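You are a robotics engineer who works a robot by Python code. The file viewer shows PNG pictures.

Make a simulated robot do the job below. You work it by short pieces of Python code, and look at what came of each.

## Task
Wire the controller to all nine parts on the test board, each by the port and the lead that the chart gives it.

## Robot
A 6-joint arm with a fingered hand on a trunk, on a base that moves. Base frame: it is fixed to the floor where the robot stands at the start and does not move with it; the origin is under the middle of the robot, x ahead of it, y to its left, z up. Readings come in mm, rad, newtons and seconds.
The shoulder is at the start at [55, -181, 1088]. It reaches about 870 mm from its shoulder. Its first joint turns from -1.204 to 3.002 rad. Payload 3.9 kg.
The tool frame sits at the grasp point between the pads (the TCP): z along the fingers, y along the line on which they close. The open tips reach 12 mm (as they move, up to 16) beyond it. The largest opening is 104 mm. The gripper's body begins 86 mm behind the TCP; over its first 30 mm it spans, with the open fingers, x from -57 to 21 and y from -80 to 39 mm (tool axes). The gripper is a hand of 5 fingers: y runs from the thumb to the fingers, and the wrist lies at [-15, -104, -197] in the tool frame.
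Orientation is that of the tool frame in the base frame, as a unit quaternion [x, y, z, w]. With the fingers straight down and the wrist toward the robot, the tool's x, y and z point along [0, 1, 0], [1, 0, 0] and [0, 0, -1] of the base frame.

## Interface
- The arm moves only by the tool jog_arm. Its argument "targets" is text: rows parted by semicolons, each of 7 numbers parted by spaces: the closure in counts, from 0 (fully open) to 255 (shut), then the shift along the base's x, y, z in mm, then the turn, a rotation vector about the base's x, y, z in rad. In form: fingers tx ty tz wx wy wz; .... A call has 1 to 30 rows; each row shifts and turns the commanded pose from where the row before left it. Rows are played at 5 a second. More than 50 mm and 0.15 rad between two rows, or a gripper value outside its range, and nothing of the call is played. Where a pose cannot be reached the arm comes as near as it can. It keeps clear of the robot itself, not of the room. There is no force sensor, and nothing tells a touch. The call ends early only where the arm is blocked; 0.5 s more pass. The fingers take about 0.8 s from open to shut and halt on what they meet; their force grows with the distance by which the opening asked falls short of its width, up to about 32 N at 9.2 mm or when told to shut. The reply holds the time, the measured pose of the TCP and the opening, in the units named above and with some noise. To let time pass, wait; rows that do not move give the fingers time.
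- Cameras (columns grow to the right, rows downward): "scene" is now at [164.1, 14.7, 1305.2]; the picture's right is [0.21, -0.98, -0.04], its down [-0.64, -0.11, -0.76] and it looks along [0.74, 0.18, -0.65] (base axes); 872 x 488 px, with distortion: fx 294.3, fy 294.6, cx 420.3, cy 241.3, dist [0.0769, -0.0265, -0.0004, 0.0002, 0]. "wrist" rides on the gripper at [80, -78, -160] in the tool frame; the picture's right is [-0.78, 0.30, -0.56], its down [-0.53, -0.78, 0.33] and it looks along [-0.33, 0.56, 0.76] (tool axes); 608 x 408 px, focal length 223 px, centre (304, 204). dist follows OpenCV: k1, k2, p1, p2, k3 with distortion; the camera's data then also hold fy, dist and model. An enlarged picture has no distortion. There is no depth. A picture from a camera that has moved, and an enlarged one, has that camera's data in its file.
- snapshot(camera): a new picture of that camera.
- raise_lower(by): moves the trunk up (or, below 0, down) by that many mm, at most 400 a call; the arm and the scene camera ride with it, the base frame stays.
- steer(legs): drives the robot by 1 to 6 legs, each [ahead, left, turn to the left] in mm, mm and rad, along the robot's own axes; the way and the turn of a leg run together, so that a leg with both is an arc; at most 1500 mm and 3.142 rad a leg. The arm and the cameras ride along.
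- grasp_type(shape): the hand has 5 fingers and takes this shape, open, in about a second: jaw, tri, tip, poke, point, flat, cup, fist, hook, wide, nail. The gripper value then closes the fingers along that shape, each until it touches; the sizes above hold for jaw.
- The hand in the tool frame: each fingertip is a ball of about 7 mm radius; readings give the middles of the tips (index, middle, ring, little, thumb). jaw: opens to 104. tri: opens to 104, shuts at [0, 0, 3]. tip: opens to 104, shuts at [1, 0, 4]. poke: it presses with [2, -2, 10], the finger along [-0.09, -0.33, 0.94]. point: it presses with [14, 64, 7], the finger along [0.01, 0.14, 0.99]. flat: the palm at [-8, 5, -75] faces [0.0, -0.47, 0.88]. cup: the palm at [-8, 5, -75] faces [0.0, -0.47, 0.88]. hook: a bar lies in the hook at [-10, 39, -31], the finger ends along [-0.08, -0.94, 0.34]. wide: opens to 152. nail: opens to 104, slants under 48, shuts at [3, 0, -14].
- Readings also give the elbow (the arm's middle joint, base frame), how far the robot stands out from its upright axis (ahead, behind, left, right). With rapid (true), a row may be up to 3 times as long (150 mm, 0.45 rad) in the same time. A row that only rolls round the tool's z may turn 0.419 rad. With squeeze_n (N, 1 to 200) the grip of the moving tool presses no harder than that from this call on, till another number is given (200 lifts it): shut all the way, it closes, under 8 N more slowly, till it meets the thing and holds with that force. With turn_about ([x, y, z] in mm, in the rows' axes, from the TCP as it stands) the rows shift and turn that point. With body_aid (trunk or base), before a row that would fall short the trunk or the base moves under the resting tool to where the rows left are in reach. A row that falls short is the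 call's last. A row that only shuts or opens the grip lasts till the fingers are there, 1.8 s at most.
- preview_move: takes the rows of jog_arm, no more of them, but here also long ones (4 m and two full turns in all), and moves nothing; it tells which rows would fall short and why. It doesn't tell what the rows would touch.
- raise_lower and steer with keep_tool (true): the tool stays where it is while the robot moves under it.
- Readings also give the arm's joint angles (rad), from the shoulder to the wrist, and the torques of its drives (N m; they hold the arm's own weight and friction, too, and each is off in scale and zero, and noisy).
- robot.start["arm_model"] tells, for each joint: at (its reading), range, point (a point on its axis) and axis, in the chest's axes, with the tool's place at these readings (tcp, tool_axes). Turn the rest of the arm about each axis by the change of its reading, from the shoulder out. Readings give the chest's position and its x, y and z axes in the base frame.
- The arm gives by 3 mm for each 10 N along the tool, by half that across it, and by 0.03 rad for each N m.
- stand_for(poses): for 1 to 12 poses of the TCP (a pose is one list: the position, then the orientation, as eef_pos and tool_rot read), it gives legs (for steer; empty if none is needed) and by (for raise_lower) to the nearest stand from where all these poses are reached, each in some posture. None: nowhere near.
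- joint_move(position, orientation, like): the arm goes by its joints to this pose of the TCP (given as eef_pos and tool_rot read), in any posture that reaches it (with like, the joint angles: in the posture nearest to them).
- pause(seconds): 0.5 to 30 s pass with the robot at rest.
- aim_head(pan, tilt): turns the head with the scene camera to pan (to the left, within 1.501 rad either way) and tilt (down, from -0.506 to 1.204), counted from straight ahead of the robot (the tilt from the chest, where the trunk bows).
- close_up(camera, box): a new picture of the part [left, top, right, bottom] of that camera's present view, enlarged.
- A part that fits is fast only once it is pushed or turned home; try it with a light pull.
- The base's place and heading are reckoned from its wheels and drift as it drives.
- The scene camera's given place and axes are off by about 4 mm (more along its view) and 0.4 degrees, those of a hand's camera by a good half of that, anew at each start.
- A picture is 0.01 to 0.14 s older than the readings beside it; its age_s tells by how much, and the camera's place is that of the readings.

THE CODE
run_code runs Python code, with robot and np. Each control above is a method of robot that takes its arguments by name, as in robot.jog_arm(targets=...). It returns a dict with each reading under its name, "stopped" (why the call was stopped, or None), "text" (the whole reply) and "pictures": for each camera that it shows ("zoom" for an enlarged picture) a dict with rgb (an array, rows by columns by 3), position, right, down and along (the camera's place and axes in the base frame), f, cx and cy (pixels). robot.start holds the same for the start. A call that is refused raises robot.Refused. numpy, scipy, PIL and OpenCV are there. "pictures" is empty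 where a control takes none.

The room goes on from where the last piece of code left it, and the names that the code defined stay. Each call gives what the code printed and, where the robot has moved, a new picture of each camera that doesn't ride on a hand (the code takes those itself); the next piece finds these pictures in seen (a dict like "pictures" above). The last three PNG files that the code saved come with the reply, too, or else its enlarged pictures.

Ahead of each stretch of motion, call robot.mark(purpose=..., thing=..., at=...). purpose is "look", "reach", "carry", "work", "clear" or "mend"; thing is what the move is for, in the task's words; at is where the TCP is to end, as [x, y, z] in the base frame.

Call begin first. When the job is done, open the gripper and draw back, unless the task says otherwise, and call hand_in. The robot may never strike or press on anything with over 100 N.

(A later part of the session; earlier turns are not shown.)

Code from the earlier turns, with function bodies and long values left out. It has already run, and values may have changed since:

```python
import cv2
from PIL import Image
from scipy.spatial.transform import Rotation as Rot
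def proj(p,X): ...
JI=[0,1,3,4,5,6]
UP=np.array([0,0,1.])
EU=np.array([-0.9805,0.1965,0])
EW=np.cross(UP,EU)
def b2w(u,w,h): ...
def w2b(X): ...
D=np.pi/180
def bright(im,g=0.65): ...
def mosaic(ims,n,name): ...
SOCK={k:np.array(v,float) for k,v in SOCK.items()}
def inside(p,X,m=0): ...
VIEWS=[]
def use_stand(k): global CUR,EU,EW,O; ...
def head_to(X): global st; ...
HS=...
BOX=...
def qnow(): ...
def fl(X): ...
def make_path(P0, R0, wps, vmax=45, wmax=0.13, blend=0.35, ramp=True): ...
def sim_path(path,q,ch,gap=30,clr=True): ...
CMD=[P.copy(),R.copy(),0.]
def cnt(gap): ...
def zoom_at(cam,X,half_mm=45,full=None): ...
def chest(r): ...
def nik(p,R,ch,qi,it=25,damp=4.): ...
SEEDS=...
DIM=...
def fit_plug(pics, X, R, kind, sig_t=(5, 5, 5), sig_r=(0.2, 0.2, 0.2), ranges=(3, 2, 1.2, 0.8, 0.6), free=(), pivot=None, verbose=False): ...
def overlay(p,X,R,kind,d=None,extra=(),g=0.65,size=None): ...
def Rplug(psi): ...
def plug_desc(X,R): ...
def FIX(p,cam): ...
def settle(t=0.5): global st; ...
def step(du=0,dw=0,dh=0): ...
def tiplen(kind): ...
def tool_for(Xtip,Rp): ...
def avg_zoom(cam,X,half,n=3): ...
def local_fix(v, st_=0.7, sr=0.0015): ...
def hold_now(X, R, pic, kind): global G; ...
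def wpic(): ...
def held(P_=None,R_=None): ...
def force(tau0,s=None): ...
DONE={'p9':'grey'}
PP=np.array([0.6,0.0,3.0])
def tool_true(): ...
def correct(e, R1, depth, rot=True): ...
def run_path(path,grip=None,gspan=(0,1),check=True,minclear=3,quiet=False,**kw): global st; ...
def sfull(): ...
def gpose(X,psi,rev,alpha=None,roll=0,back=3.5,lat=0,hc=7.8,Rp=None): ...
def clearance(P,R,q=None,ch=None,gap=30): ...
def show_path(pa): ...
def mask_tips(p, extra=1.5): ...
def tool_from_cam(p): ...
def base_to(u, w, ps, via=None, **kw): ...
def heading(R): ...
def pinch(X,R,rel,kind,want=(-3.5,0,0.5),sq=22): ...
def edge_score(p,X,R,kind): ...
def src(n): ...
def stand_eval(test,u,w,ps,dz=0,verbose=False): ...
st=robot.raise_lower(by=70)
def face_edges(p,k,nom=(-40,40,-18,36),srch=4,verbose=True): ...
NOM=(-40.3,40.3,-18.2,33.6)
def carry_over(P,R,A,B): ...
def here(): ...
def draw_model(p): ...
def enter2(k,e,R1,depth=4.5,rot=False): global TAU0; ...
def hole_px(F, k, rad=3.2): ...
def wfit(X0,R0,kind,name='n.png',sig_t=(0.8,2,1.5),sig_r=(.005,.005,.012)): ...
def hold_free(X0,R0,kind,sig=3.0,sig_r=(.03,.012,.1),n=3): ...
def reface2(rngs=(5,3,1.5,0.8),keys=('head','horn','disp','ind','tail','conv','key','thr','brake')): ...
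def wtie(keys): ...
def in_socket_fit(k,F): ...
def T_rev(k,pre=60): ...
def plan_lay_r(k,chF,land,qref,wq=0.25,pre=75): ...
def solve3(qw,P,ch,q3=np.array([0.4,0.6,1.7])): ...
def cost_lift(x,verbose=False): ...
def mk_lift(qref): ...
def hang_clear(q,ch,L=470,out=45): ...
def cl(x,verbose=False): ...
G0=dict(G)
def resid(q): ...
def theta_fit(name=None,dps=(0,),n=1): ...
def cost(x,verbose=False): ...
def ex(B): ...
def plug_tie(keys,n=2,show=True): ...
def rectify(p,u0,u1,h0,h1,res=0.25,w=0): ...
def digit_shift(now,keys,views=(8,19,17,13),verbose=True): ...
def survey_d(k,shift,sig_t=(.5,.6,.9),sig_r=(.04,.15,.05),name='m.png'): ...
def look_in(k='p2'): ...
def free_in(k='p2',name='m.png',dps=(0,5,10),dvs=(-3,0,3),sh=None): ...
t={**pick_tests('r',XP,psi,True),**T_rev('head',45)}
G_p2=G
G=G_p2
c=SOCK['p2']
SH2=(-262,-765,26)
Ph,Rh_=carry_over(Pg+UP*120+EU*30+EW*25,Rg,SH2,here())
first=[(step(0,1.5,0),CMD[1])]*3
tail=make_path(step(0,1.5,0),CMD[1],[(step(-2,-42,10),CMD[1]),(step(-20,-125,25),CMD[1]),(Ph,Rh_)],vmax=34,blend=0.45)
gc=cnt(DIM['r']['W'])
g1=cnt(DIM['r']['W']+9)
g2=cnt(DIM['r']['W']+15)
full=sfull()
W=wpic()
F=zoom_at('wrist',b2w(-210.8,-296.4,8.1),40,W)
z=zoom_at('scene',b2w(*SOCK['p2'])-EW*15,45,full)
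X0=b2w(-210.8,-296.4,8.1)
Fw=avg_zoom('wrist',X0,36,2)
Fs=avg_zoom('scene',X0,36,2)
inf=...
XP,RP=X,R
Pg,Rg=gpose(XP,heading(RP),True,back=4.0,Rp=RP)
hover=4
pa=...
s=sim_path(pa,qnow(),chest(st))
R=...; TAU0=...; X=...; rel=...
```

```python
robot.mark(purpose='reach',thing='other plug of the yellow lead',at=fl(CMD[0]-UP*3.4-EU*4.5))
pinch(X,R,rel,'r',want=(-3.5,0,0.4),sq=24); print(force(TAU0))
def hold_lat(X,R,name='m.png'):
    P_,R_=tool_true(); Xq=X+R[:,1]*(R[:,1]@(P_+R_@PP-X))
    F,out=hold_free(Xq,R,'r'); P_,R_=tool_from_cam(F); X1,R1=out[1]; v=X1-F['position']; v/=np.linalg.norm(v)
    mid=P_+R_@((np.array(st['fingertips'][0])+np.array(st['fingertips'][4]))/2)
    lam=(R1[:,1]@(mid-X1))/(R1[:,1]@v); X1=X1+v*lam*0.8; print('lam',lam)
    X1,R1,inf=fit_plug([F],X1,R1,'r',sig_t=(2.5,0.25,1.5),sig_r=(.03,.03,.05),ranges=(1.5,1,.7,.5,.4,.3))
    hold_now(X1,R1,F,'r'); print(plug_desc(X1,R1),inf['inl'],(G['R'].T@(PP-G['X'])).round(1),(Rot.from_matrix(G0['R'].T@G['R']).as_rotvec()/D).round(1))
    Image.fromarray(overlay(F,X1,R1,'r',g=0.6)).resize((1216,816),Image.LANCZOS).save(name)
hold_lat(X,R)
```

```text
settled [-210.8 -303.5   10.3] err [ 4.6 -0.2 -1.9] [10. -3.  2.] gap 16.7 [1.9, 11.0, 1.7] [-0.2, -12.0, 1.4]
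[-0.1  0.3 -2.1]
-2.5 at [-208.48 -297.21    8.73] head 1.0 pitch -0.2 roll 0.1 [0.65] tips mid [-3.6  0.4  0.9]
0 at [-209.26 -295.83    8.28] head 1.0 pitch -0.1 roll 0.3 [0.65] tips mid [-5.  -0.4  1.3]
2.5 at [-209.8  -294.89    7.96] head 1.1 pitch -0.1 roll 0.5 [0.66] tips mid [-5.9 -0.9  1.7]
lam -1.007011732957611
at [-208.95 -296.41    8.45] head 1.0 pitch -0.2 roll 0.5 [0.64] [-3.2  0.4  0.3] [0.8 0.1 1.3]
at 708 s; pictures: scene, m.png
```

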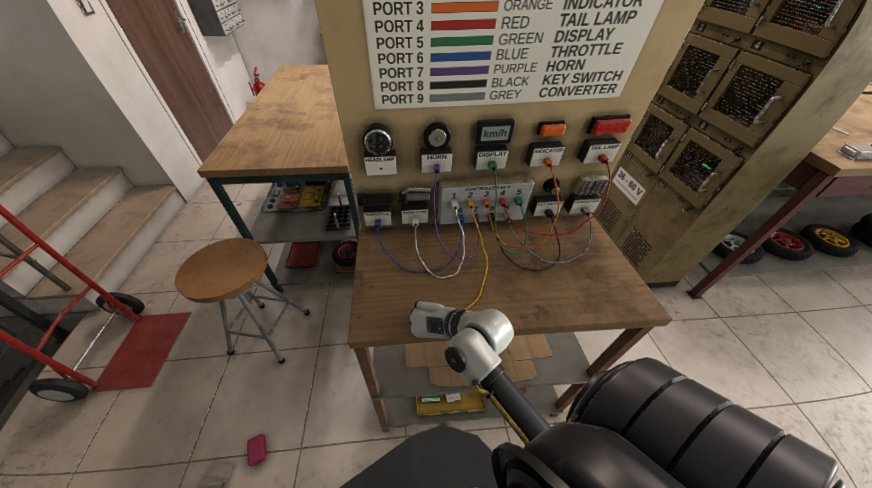

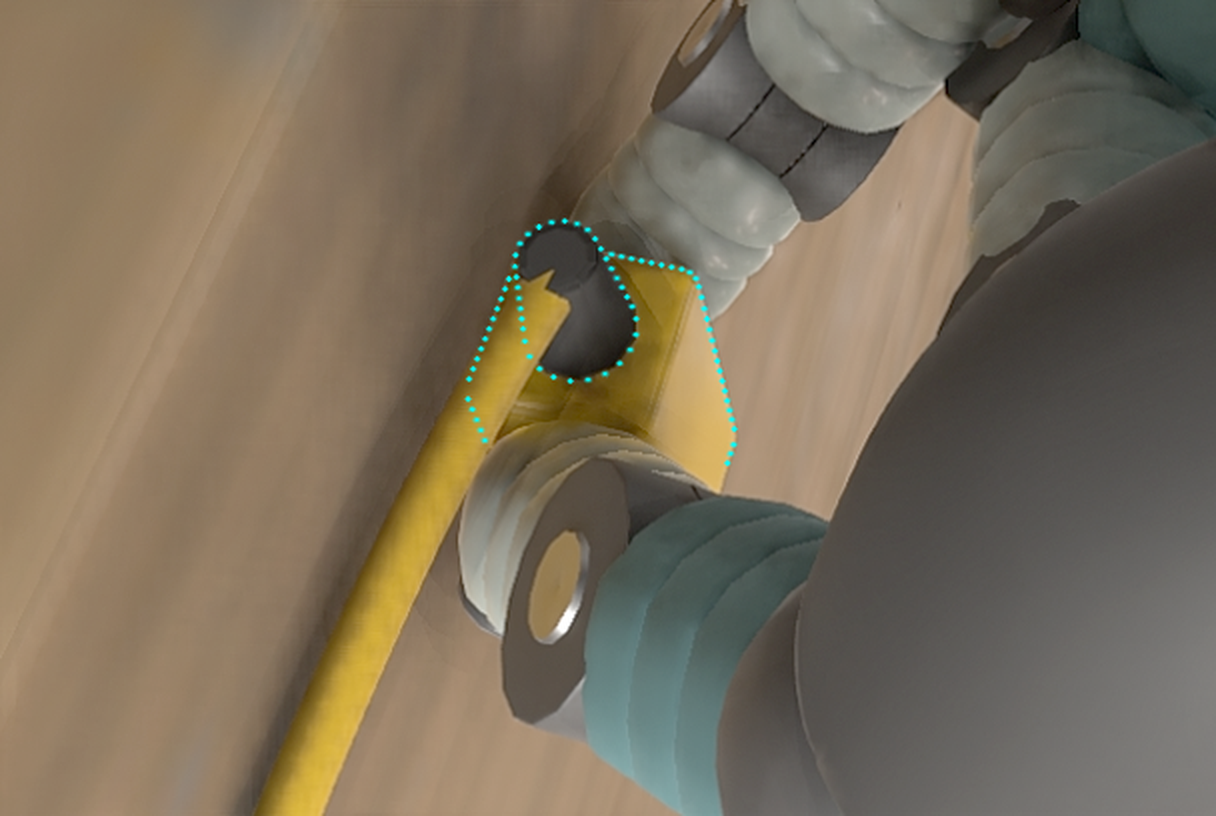

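```python
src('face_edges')
c=b2w(*SOCK['head']); CAL={}
for cam in ('scene','wrist'):
    fu=FIX(robot.snapshot(camera=cam)['pictures'][cam],cam)
    if not inside(fu,c[None],10): print(cam,'not in view'); continue
    Z=avg_zoom(cam,c+UP*7,52,4); s,dv=hole_px(Z,'head'); Z=dict(Z); Z['position']=Z['position']-Z['right']*dv[0]-Z['down']*dv[1]
    ed=face_edges(Z,'head',NOM,3); print(cam,round(s,2),dv.round(2),[(round(float(a[0]),2),a[1]) for a in ed]); CAL[cam]=Z
mosaic([cv2.resize(bright(z['rgb'],0.7),(872,488)) if k=='scene' else bright(z['rgb'],0.7) for k,z in CAL.items()],2,'m.png')
chF=chest(st); Pt,Rt=tool_for(b2w(*SOCK['head'])-EW*7,Rplug(0))
pa=make_path(CMD[0],CMD[1],[(step(0,0,25),CMD[1]),(Pt-EW*120-UP*15+EU*12,Rt),(Pt-EW*35,Rt),(Pt-EW*9,Rt)],vmax=38,blend=0.5)+[(Pt-EW*3.5,Rt),(Pt,Rt)]; show_path(pa)
Pi,Ri_=tool_for(b2w(*SOCK['head'])+EW*9,Rplug(0)); q_,e_=nik(Pi,Ri_,chF,np.array(SEEDS['Ri']),80); print([(round(c_[0]),)+c_[1:] for c_ in clearance(Pi,Ri_,q_,chF,14)[:6]])
```

```text
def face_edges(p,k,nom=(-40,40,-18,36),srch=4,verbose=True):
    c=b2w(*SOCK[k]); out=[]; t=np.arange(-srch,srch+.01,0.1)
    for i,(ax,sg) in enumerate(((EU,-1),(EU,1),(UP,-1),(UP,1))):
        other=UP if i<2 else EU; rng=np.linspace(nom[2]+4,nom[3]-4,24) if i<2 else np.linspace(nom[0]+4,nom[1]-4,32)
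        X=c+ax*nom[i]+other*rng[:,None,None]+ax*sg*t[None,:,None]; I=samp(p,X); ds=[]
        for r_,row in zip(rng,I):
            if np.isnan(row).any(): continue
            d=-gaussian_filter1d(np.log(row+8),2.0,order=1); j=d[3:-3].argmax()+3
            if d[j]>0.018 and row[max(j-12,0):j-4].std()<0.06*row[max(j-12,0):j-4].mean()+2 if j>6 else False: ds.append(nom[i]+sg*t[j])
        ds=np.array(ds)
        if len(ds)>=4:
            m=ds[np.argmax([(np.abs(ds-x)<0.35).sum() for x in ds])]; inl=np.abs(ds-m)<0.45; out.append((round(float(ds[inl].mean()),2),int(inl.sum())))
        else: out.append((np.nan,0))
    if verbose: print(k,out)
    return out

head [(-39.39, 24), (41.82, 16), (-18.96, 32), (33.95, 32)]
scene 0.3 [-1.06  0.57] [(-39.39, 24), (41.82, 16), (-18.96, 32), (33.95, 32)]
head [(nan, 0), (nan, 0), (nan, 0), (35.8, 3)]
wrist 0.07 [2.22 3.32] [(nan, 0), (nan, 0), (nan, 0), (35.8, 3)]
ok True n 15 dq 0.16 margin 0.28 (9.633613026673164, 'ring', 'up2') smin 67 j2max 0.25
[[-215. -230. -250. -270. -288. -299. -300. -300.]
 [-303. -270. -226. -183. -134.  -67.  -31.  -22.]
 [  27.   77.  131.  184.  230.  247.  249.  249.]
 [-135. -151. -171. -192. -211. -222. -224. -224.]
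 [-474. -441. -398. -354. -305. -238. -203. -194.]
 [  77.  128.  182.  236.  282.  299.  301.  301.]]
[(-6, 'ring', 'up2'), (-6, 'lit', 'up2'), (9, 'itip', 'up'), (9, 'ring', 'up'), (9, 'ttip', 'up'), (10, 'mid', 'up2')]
at 708 s; pictures: m.png
```

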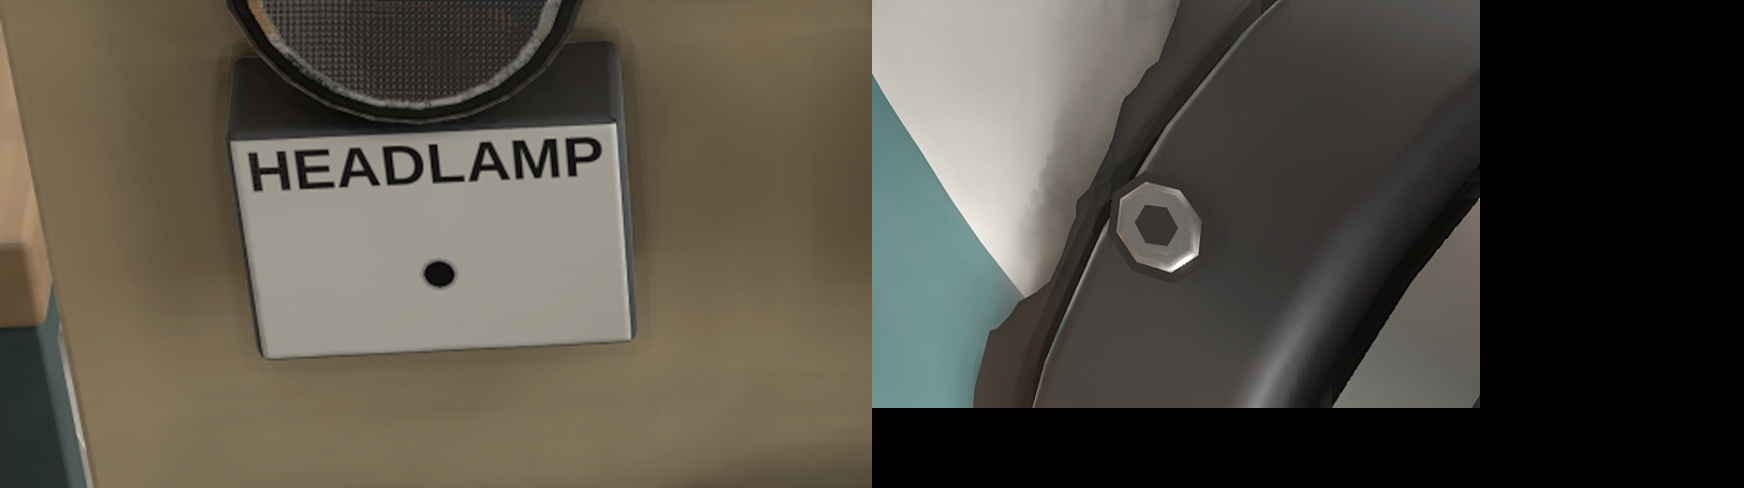

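```python
cur=CUR; ims=[]
def lampdraw(p,w_,hc,r,crop=60,sc=5):
    t_=np.linspace(0,2*np.pi,40); c_=b2w(-300,w_,hc); uv=proj(p,c_+r*(np.cos(t_)[:,None]*EU+np.sin(t_)[:,None]*UP)); m=proj(p,c_)
    x0,y0=int(m[0]-crop),int(m[1]-crop); M=np.array([[sc,0,-x0*sc+(sc-1)/2],[0,sc,-y0*sc+(sc-1)/2]],float)
    im=cv2.warpAffine(np.ascontiguousarray(bright(p['rgb'],0.7)),M,(2*crop*sc,2*crop*sc),flags=cv2.INTER_CUBIC)
    for q_ in uv: cv2.circle(im,(int(q_[0]*sc+M[0,2]),int(q_[1]*sc+M[1,2])),2,(0,255,255),-1)
    return im
Z=avg_zoom('scene',b2w(-300,5,310),60,2)
def rect_img(p,w_): 
    return rectify(p,-360,-240,215,375,0.3,w=w_)
ims=[bright(rect_img(Z,0),0.7)]
for i in (19,6,5,25,28):
    v=VIEWS[i]; use_stand(v['stand']); p=FIX(v['pic'],v['cam']); f_,Rd,info=local_fix(v,1.0,0.002); p['position']=f_(p['position']); p['right'],p['down'],p['along']=Rd@p['right'],Rd@p['down'],Rd@p['along']
    print(i,w2b(p['position']).round()); ims.append(bright(rect_img(p,0),0.7))
use_stand(cur); print(w2b(Z['position']).round())
for im in ims:
    cv2.line(im,(200,0),(200,532),(0,255,255),1)
    for h_ in (285,320,355): cv2.line(im,(0,int((375-h_)/0.3)),(400,int((375-h_)/0.3)),(0,255,255),1)
mosaic(ims,3,'m.png'); print(HS)
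```

```text
19 [  31. -202.  237.]
6 [ -42. -453.  615.]
5 [-123. -612.  665.]
25 [-219. -643.  665.]
28 [-256. -675.  674.]
[-250. -693.  673.]
{'mid': ((-10, 25, -21), 9), 'ring': ((-28, 22, -26), 9), 'lit': ((-44, 20, -42), 9), 'mcp1': ((10, 29, -70), 12), 'mcp4': ((-46, 27, -80), 12), 'palm': ((-15, -10, -110), 40), 'neck': ((-15, -55, -140), 42), 'wrist': ((-15, -104, -197), 50), 'cam': ((80, -78, -160), 33), 'thb': ((6, -42, -70), 18), 'pip': ((4, 30, -30), 9)}
at 708 s; pictures: m.png
```

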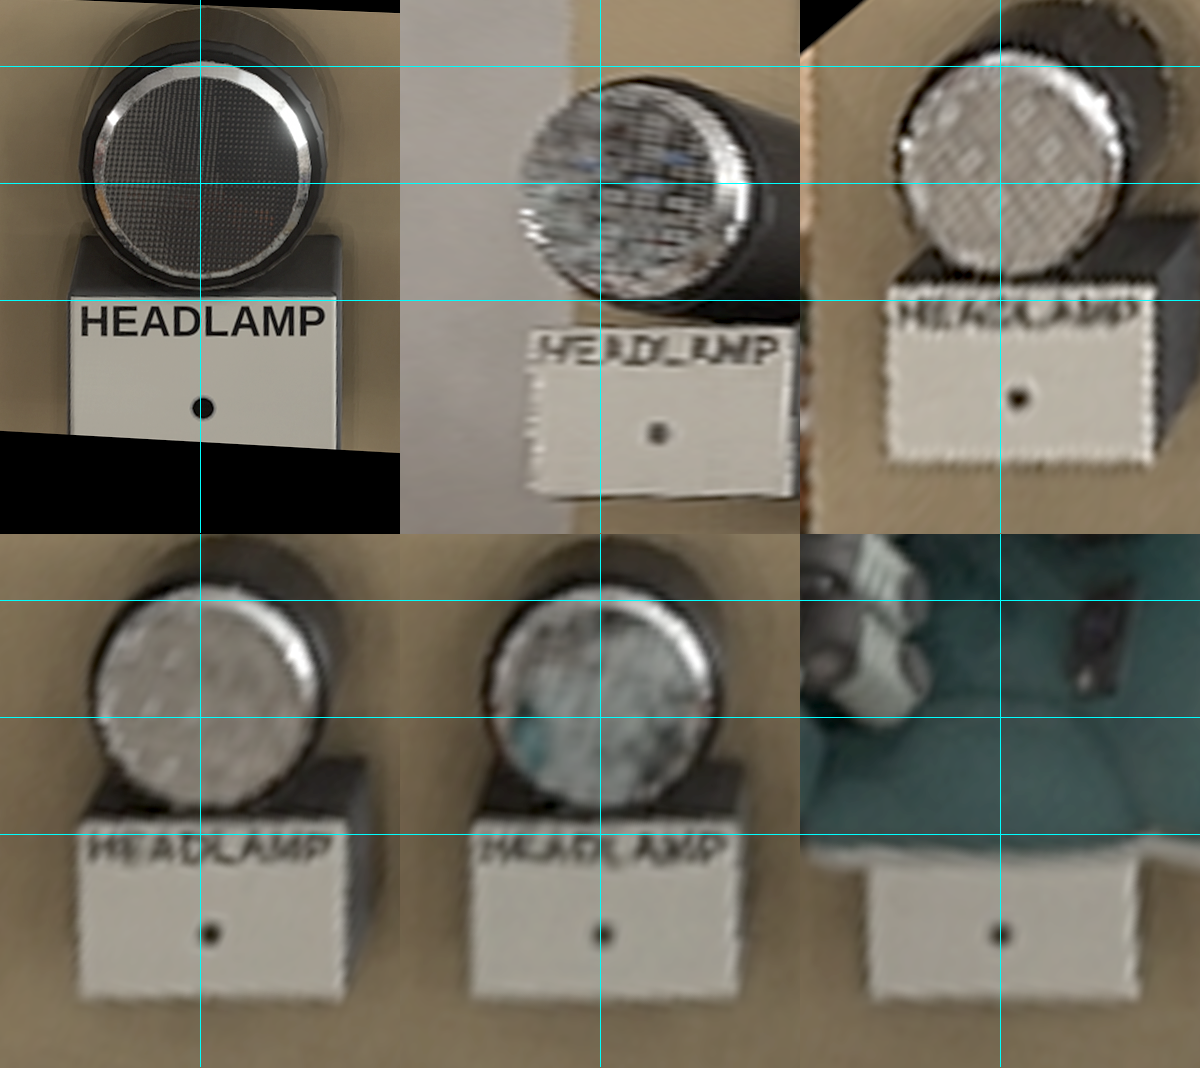

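```python
BOX['up2']=((-200,60),(-3,45),(285,360)); BOX['lamp']=((-337,-263),(4.5,45),(288,358))
robot.mark(purpose='carry',thing='yellow plug to the headlamp',at=fl(Pt))
run_path(pa); settle()
c=b2w(*SOCK['head']); Fb=avg_zoom('wrist',c,55,3); ed=face_edges(Fb,'head',NOM,4.5)
e,R1=survey_d('head',(0,0),name='m.png')
full=sfull(); mosaic([bright(Fb['rgb'],0.7),bright(rectify(Fb,-350,-250,215,295,0.2,w=12),0.7),cv2.resize(zoom_at('scene',c,80,full)['rgb'],(730,408))],3,'n.png')
```

```text
sim True 15 margin 0.28 dq 0.16 smin 67 clear 17 ('ring', 'lamp') q [ 0.77  0.21  1.47  0.51 -1.3  -1.36]
t 711.9 q [ 0.76  0.23  1.49  0.53 -1.32 -1.35]
settled [-295.1  -21.7  247.1] err [ 5.3  0.2 -1.8] [10. -4.  2.] gap 15.3 [1.9, 12.6, 2.7] [0.1, -12.2, 2.5]
head [(-39.27, 3), (41.76, 16), (-18.88, 16), (34.2, 2)]
inl 0.72 slip [ 0.1 -0.3 -1. ] at [-294.02  -15.3   244.51] head 0.7 pitch -0.9 roll -2.0 pinch [-3.3  0.7  1.3] NOSE [ 5.68 -5.31 -1.91]
at 712 s; pictures: scene, m.png
```

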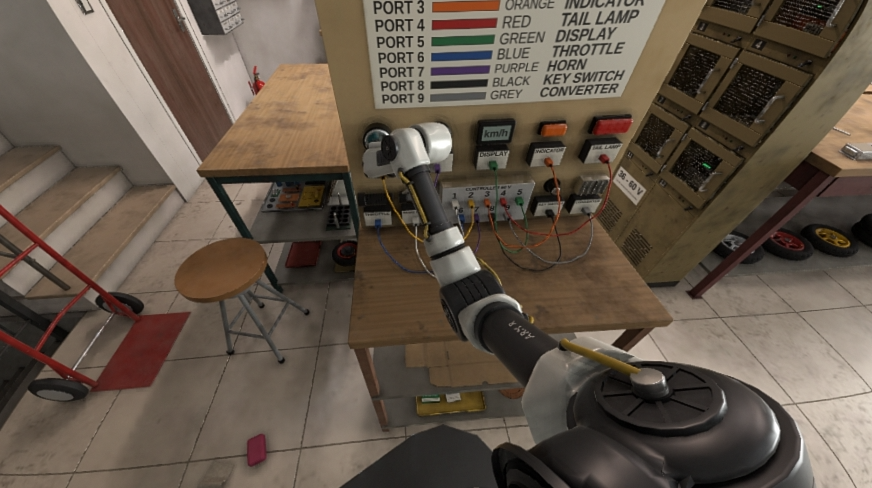

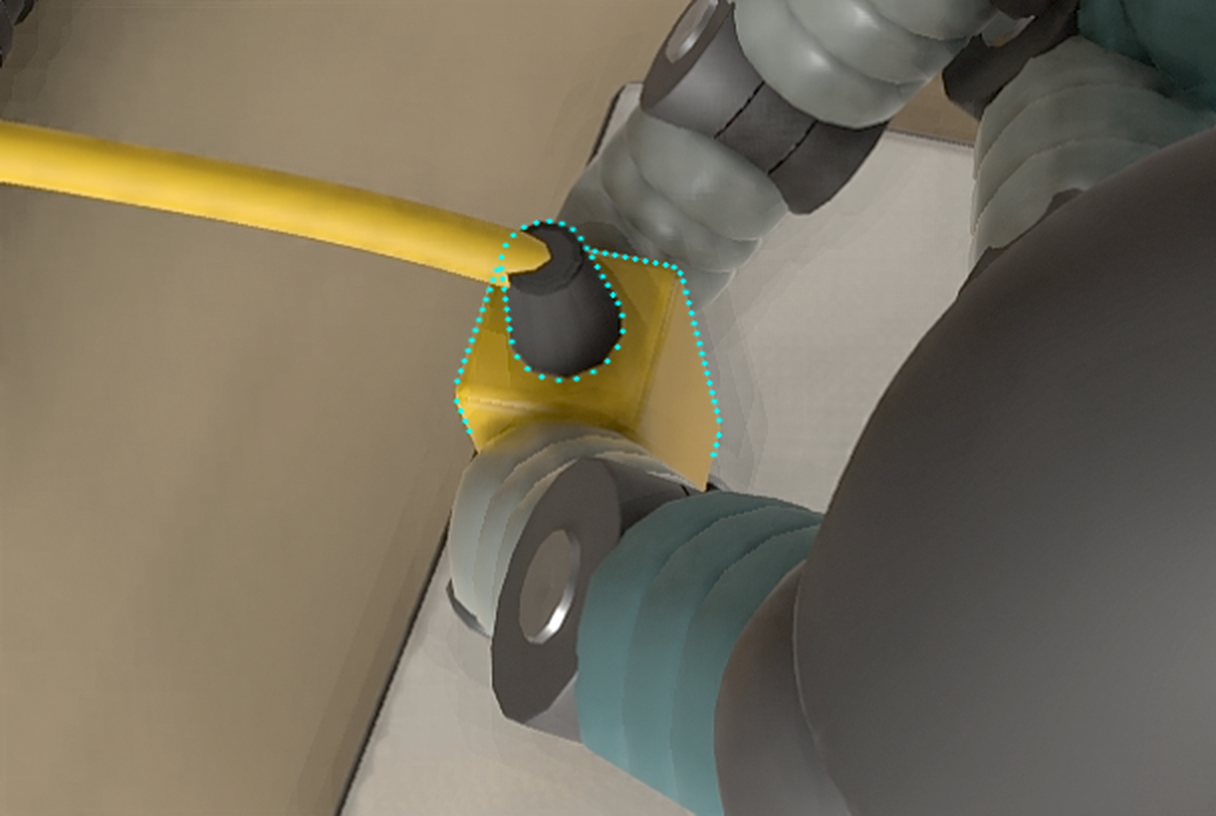

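```python
Zs=CAL['scene']; Rr_=rectify(Zs,-310,-290,236,256,0.05,w=12).astype(float).mean(2); thr_=(np.percentile(Rr_,90)+Rr_.min())/2; yy,xx=np.nonzero(Rr_<thr_)
hc_=np.array([-310+xx.mean()*0.05+300,256-yy.mean()*0.05-246]); print('hole in the calibration picture',hc_.round(2),'radius',round(np.sqrt(len(xx)/np.pi)*0.05,2))
print('edges about the hole',np.array([-39.39-hc_[0],41.82-hc_[0],-18.96-hc_[1],33.95-hc_[1]]).round(2))
Fz=avg_zoom('wrist',c,14,4); im=np.ascontiguousarray(bright(Fz['rgb'],0.6)); t_=np.linspace(0,2*np.pi,60)
for p in proj(Fz,c+0.65*EU+0.37*UP+3.1*(np.cos(t_)[:,None]*EU+np.sin(t_)[:,None]*UP)): cv2.circle(im,(int(p[0]*16),int(p[1]*16)),12,(255,0,255),-1,cv2.LINE_AA,4)
mosaic([im,bright(Fb['rgb'],0.7),bright(rectify(Fb,-350,-250,215,295,0.2,w=12),0.7)],3,'n.png')
```

```text
hole in the calibration picture [1.17 0.01] radius 3.32
edges about the hole [-40.56  40.65 -18.97  33.94]
at 712 s; pictures: n.png
```

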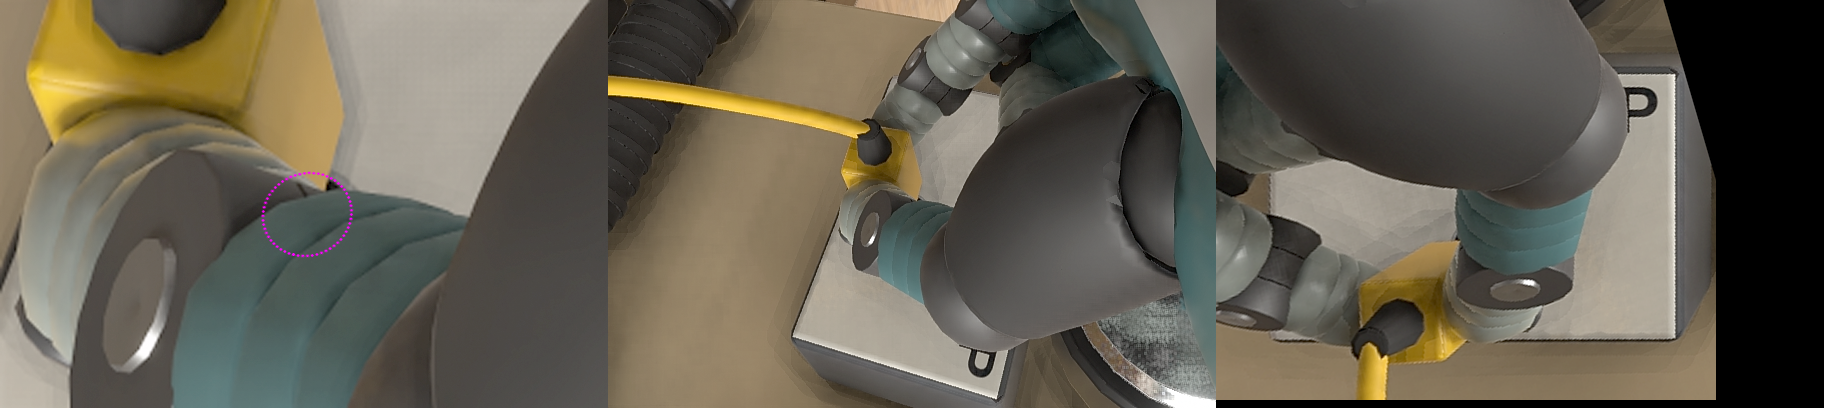

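```python
def head_shift():
    Fb=avg_zoom('wrist',b2w(*SOCK['head']),55,3); ed=face_edges(Fb,'head',NOM,4.5)
    us=[(ed[1][0]-40.75,ed[1][1]),(ed[0][0]+40.35,ed[0][1])]; us=[a for a in us if a[1]>=3 and abs(a[0])<3]
    du=np.average([a[0] for a in us],weights=[a[1] for a in us]); dh=ed[2][0]+19.05; print('shift',round(du,2),round(dh,2)); return np.array([du,dh])
e=np.array([4.4,-5.1,-2.15])
Pa,Ra=correct(e,R1,-3.8,rot=True)
robot.mark(purpose='carry',thing='yellow plug to the headlamp',at=fl(Pa))
run_path(make_path(CMD[0],CMD[1],[(Pa,Ra)],vmax=5,wmax=0.06),check=False,quiet=True); settle()
sh=head_shift(); e,R1=survey_d('head',sh)
```

```text
settled [-298.8  -20.8  250.2] err [ 6.3 -0.1 -0.4] [16. -3.  3.] gap 15.2 [1.8, 11.8, 3.3] [0.6, -12.4, 1.7]
head [(-38.66, 8), (42.5, 20), (-19.3, 20), (29.85, 2)]
shift 1.73 -0.25
inl 0.69 slip [ 0.1 -0.2 -0.3] at [-297.61  -14.49  246.69] head -0.9 pitch -0.1 roll -2.0 pinch [-3.3  0.9  1.6] NOSE [ 0.99 -4.5   0.85]
at 714 s; pictures: scene, m.png
```

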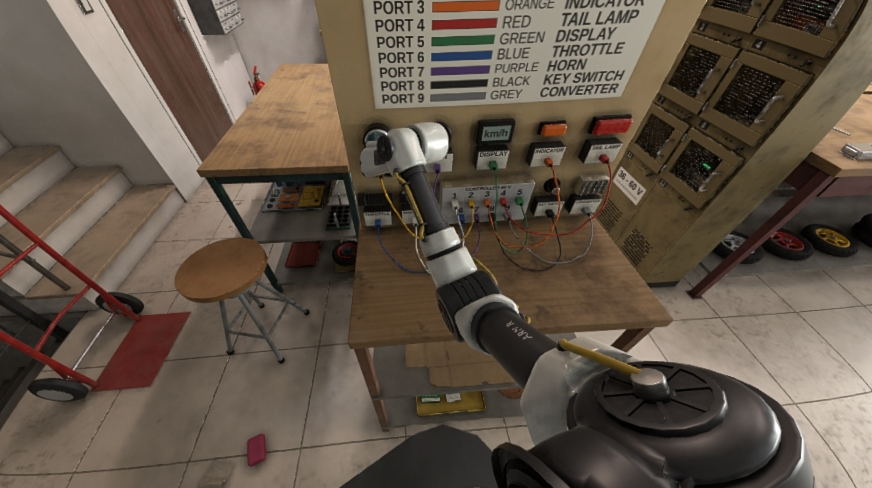

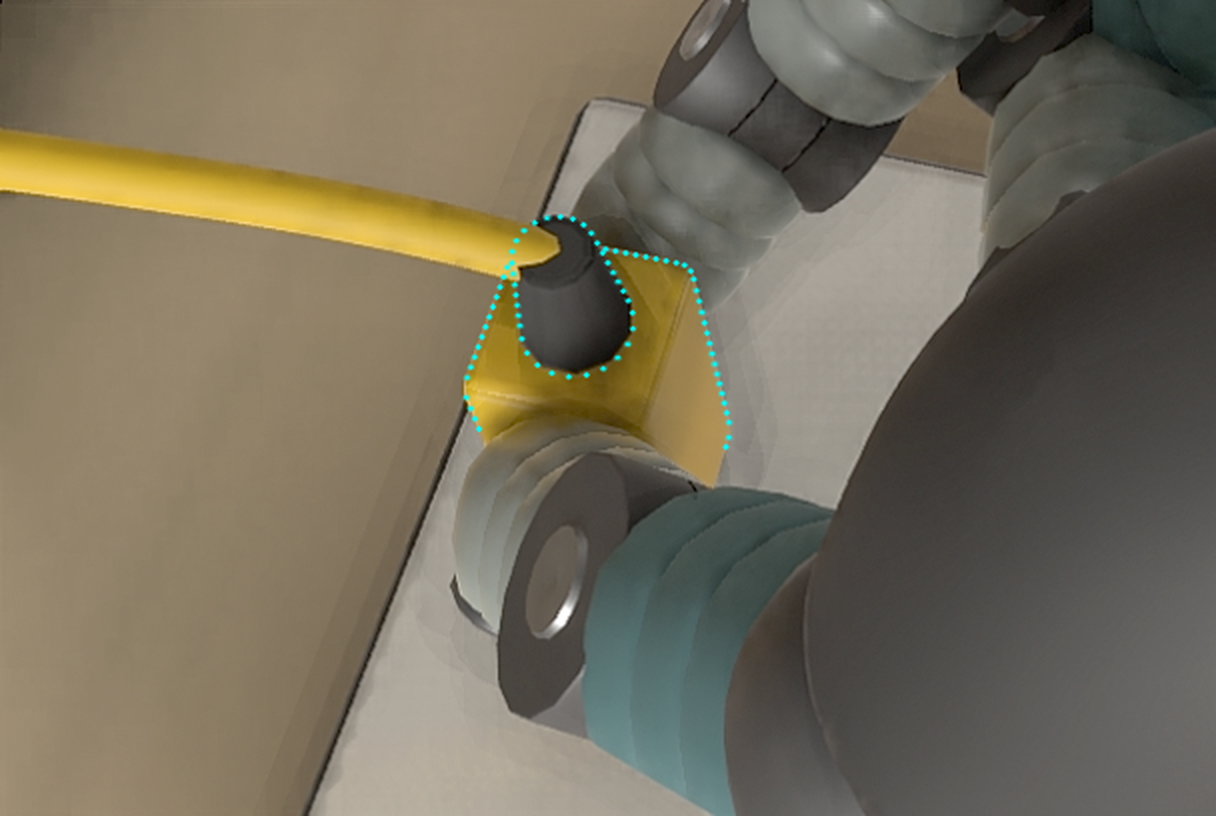

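```python
e=np.array([0.7,-4.0,0.6])
robot.mark(purpose='work',thing='yellow plug into the headlamp',at=fl(CMD[0]+EW*13))
enter2('head',e,R1,depth=4.0,rot=False)
sh=head_shift(); row,F,sh=free_in('head',dps=(0,4,-4),dvs=(-2,0,2),sh=sh)
```

```text
settled [-299.6  -12.8  249.3] err [ 6.3 -0.1 -0.7] [14.  1.  1.] gap 12.3 [1.8, 9.7, 3.1] [1.1, -9.8, 1.1]
force [-1.5  5.6  0.3]
head [(-40.2, 4), (40.82, 18), (-18.84, 19), (34.2, 2)]
shift 0.08 0.21
0.56 at [-301.09   -6.01  246.35] head 1.9 pitch -0.0 roll -5.0 tips mid [-5.5 -0.4  1.7] NOSE [-1.93  3.97  0.06]
0.55 at [-301.07   -5.78  246.35] head 1.3 pitch 0.4 roll -5.3 tips mid [-5.7 -0.4  1.8] NOSE [-1.69  4.21  0.23]
0.54 at [-300.22   -7.8   246.95] head 1.7 pitch -0.5 roll -4.8 tips mid [-3.7  0.5  1.2] NOSE [-0.97  2.18  0.5 ]
0.54 at [-299.47   -9.29  247.45] head 1.7 pitch -0.8 roll -5.0 tips mid [-2.1  1.2  0.8] NOSE [-0.22  0.69  0.85]
0.54 at [-299.47   -9.23  247.45] head 1.5 pitch -0.7 roll -5.1 tips mid [-2.2  1.2  0.8] NOSE [-0.15  0.75  0.91]
at 716 s; pictures: scene, m.png
```

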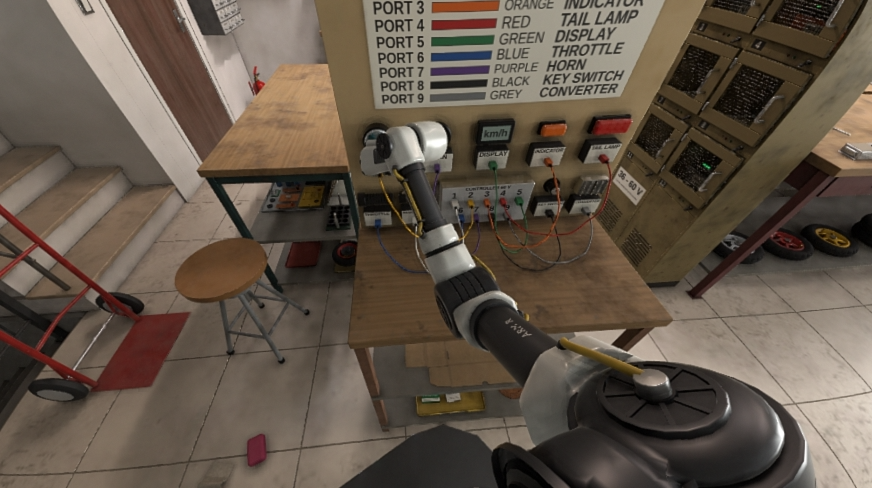

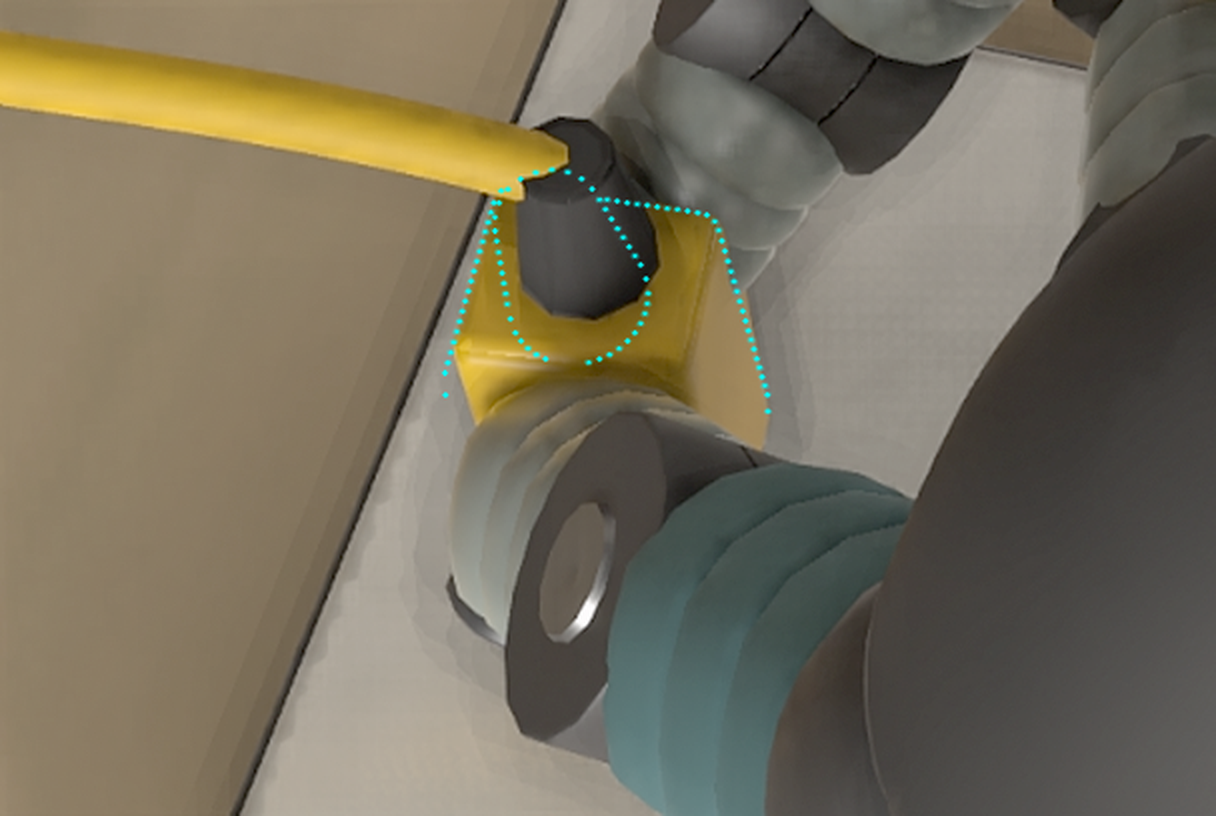

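```python
def wide_in(k,sh,name='m.png',starts=None):
    X,R=held(); F=mask_tips(avg_zoom('wrist',X,24,4)); P_,R_=tool_from_cam(F); X,R=held(P_,R_); piv=P_+R_@PP; old=dict(DIM['r']); DIM['r'].update(nl=0.02,cl=0.01,ch=0.0); rows=[]
    try:
        for da,dy,dp in (starts or [(a,y,p) for a in (0,-3) for y in (0,-5,-10,5) for p in (0,4)]):
            Rd=Rot.from_rotvec(R[:,1]*dp*D+UP*dy*D).as_matrix(); X1,R1,inf=fit_plug([F],piv+Rd@(X-piv)+R[:,0]*da,Rd@R,'r',sig_t=(2.5,1.5,1.5),sig_r=(.12,.15,.15),ranges=(3,2,1.3,1.,.7,.5,.4,.3))
            rows.append((edge_score(F,X1,R1,'r'),X1,R1))
        rows.sort(key=lambda r:-r[0]); im=overlay(F,rows[0][1],rows[0][2],'r',g=0.6)
    finally: DIM['r']=old
    mid=P_+R_@((np.array(st['fingertips'][0])+np.array(st['fingertips'][4]))/2)
    for sc,X1,R1 in rows[:6]: print(round(sc,2),plug_desc(X1,R1),'tips mid',(R1.T@(mid-X1)).round(1),'NOSE',(w2b(X1+R1[:,0]*tiplen('r'))-SOCK[k]-[sh[0],0,sh[1]]).round(2))
    Image.fromarray(im).resize((1216,816),Image.LANCZOS).save(name); return rows[0],F
row,F=wide_in('head',sh)
```

```text
0.72 at [-301.11   -8.02  246.95] head -4.6 pitch 0.4 roll -7.1 tips mid [-3.4 -0.8  1.1] NOSE [0.54 1.91 0.84]
0.72 at [-301.02   -8.98  247.09] head -3.3 pitch -0.4 roll -7.2 tips mid [-2.5 -0.6  0.9] NOSE [0.13 0.98 0.64]
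0.69 at [-300.49   -9.43  247.39] head -4.3 pitch 0.0 roll -7.4 tips mid [-2.  -0.   0.7] NOSE [1.03 0.5  1.12]
0.69 at [-300.67   -9.18  247.27] head -4.1 pitch -0.1 roll -7.3 tips mid [-2.3 -0.2  0.8] NOSE [0.77 0.76 0.97]
0.68 at [-300.58   -9.48  247.33] head -3.9 pitch -0.3 roll -7.3 tips mid [-2.  -0.1  0.8] NOSE [0.78 0.47 0.93]
0.59 at [-298.22   -7.6   247.83] head -17.6 pitch 5.2 roll 2.8 tips mid [-4.4  1.2  0.6] NOSE [8.26 1.29 3.52]
at 716 s; pictures: m.png
```

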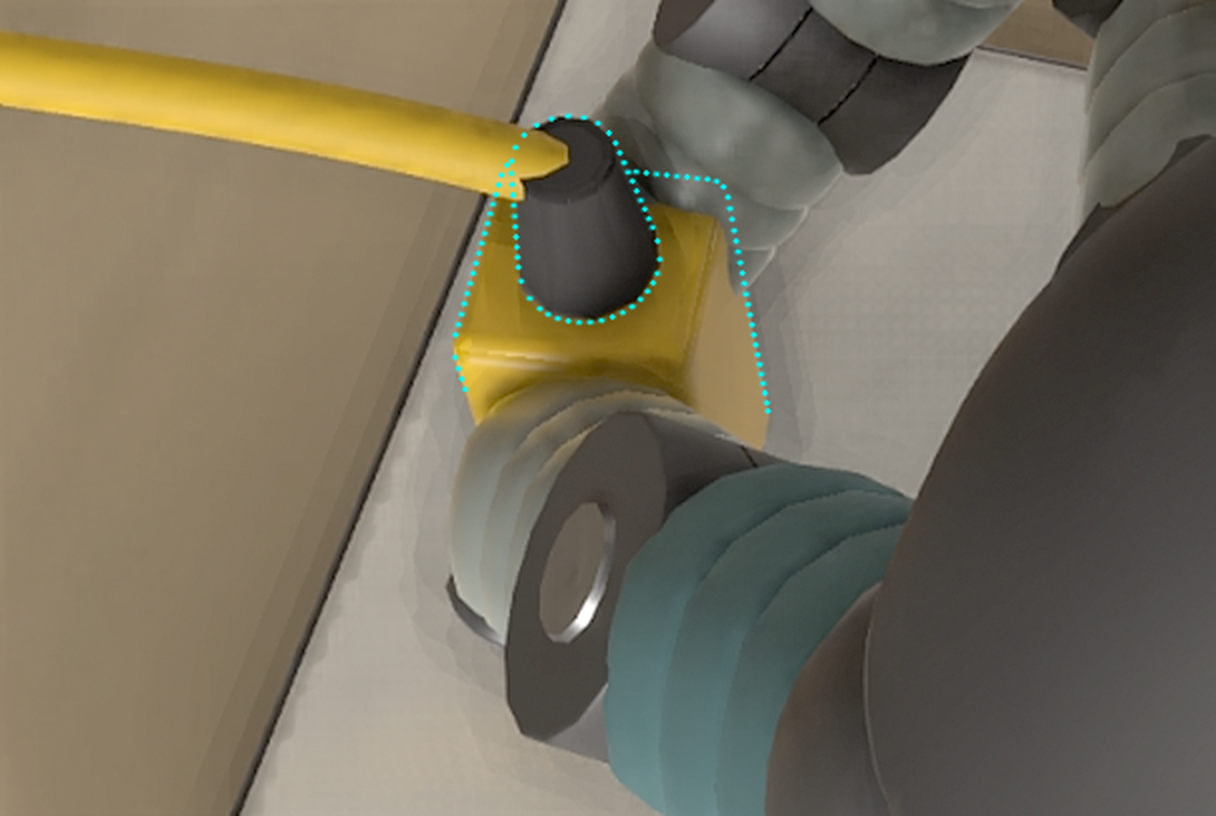

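```python
X,R=held(); Fz=avg_zoom('wrist',X-EW*6,15,5)
Image.fromarray(bright(Fz['rgb'],0.75)).resize((1520,1020),Image.LANCZOS).save('m.png'); print(st['fingertips'],st['finger_gap'])
s2=robot.pause(seconds=0.5); print(s2['fingertips'],s2['finger_gap'],force(TAU0,s2))
```

```text
[[1.8, 9.7, 3.1], [-7.9, -3.3, -59.8], [-24.9, -3.9, -65.9], [-36.3, -5.6, -70.9], [1.1, -9.8, 1.1]] 12.3
[[1.8, 9.7, 3.1], [-7.9, -3.3, -59.8], [-24.9, -3.9, -65.9], [-36.3, -5.6, -70.9], [1.1, -9.8, 1.1]] 12.3 [-1.7  5.3 -0.1]
at 717 s; pictures: scene, m.png
```

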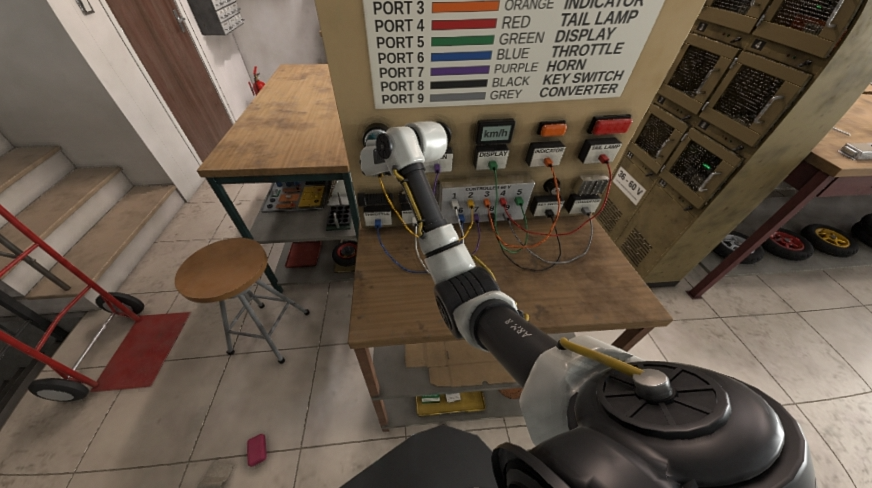

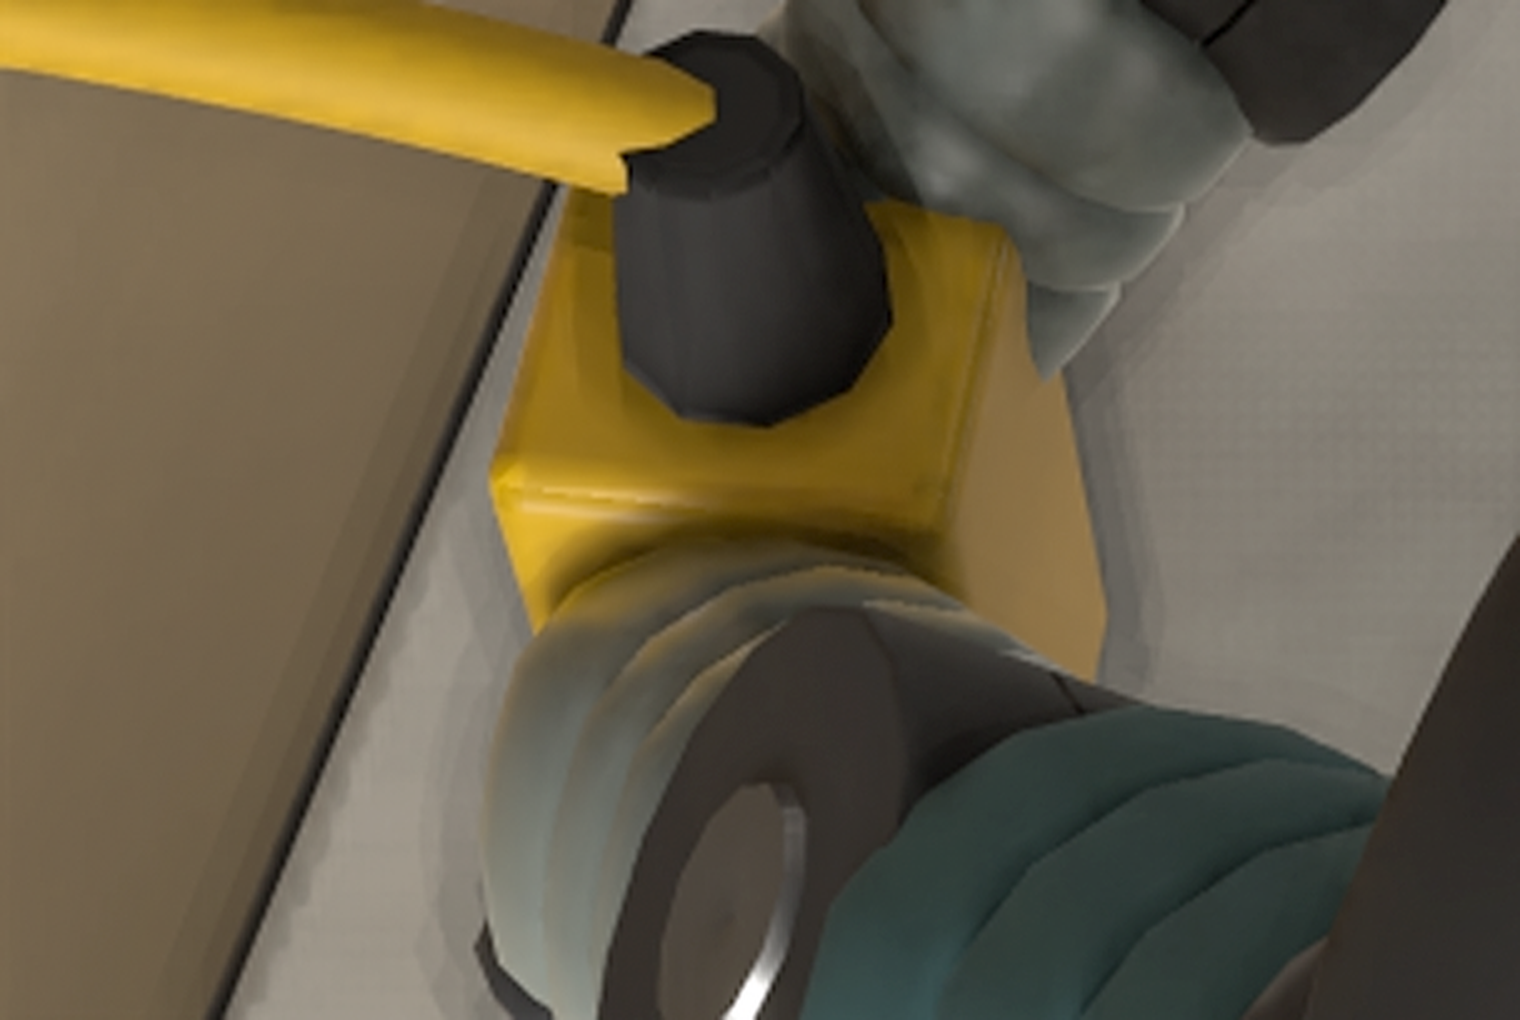

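```python
robot.mark(purpose='work',thing='yellow plug into the headlamp',at=fl(CMD[0]+EW*10))
run_path([(step(1.0,0.6,-0.1),CMD[1]),(step(1.8,2.0,-0.3),CMD[1]),(step(2.0,4.0,-0.5),CMD[1])],check=False,quiet=True); settle(); print(force(TAU0))
sh=head_shift(); row,F=wide_in('head',sh,starts=[(a,y,0) for a in (0,-2) for y in (0,-4,3)])
```

```text
settled [-299.8  -11.9  249.1] err [ 4.  -3.2 -0.4] [13. -5.  4.] gap 12.4 [1.8, 9.7, 3.1] [0.3, -9.0, 1.1]
[ 1.3  9.6 -0.2]
head [(-42.7, 4), (41.11, 14), (-19.54, 26), (33.1, 4)]
shift -0.24 -0.49
0.74 at [-300.82   -6.16  245.21] head -4.3 pitch 1.8 roll -5.3 tips mid [-2.6 -0.6  1.5] NOSE [1.03 3.76 0.3 ]
0.73 at [-300.44   -7.05  245.47] head -3.9 pitch 1.4 roll -5.6 tips mid [-1.8 -0.2  1.2] NOSE [1.27 2.88 0.42]
0.72 at [-300.59   -6.95  245.38] head -3.6 pitch 1.2 roll -5.6 tips mid [-1.9 -0.3  1.3] NOSE [1.   3.   0.27]
0.49 at [-299.86   -6.46  245.44] head -1.4 pitch -0.4 roll 0.9 tips mid [-2.4  0.6  1.2] NOSE [ 0.89  3.52 -0.27]
0.46 at [-300.43   -5.81  245.15] head 0.6 pitch -1.2 roll -0.1 tips mid [-3.1  0.1  1.4] NOSE [-0.44  4.17 -0.89]
0.45 at [-300.34   -5.95  245.22] head 0.7 pitch -1.3 roll -0.4 tips mid [-2.9  0.2  1.4] NOSE [-0.41  4.04 -0.86]
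at 718 s; pictures: scene, m.png
```

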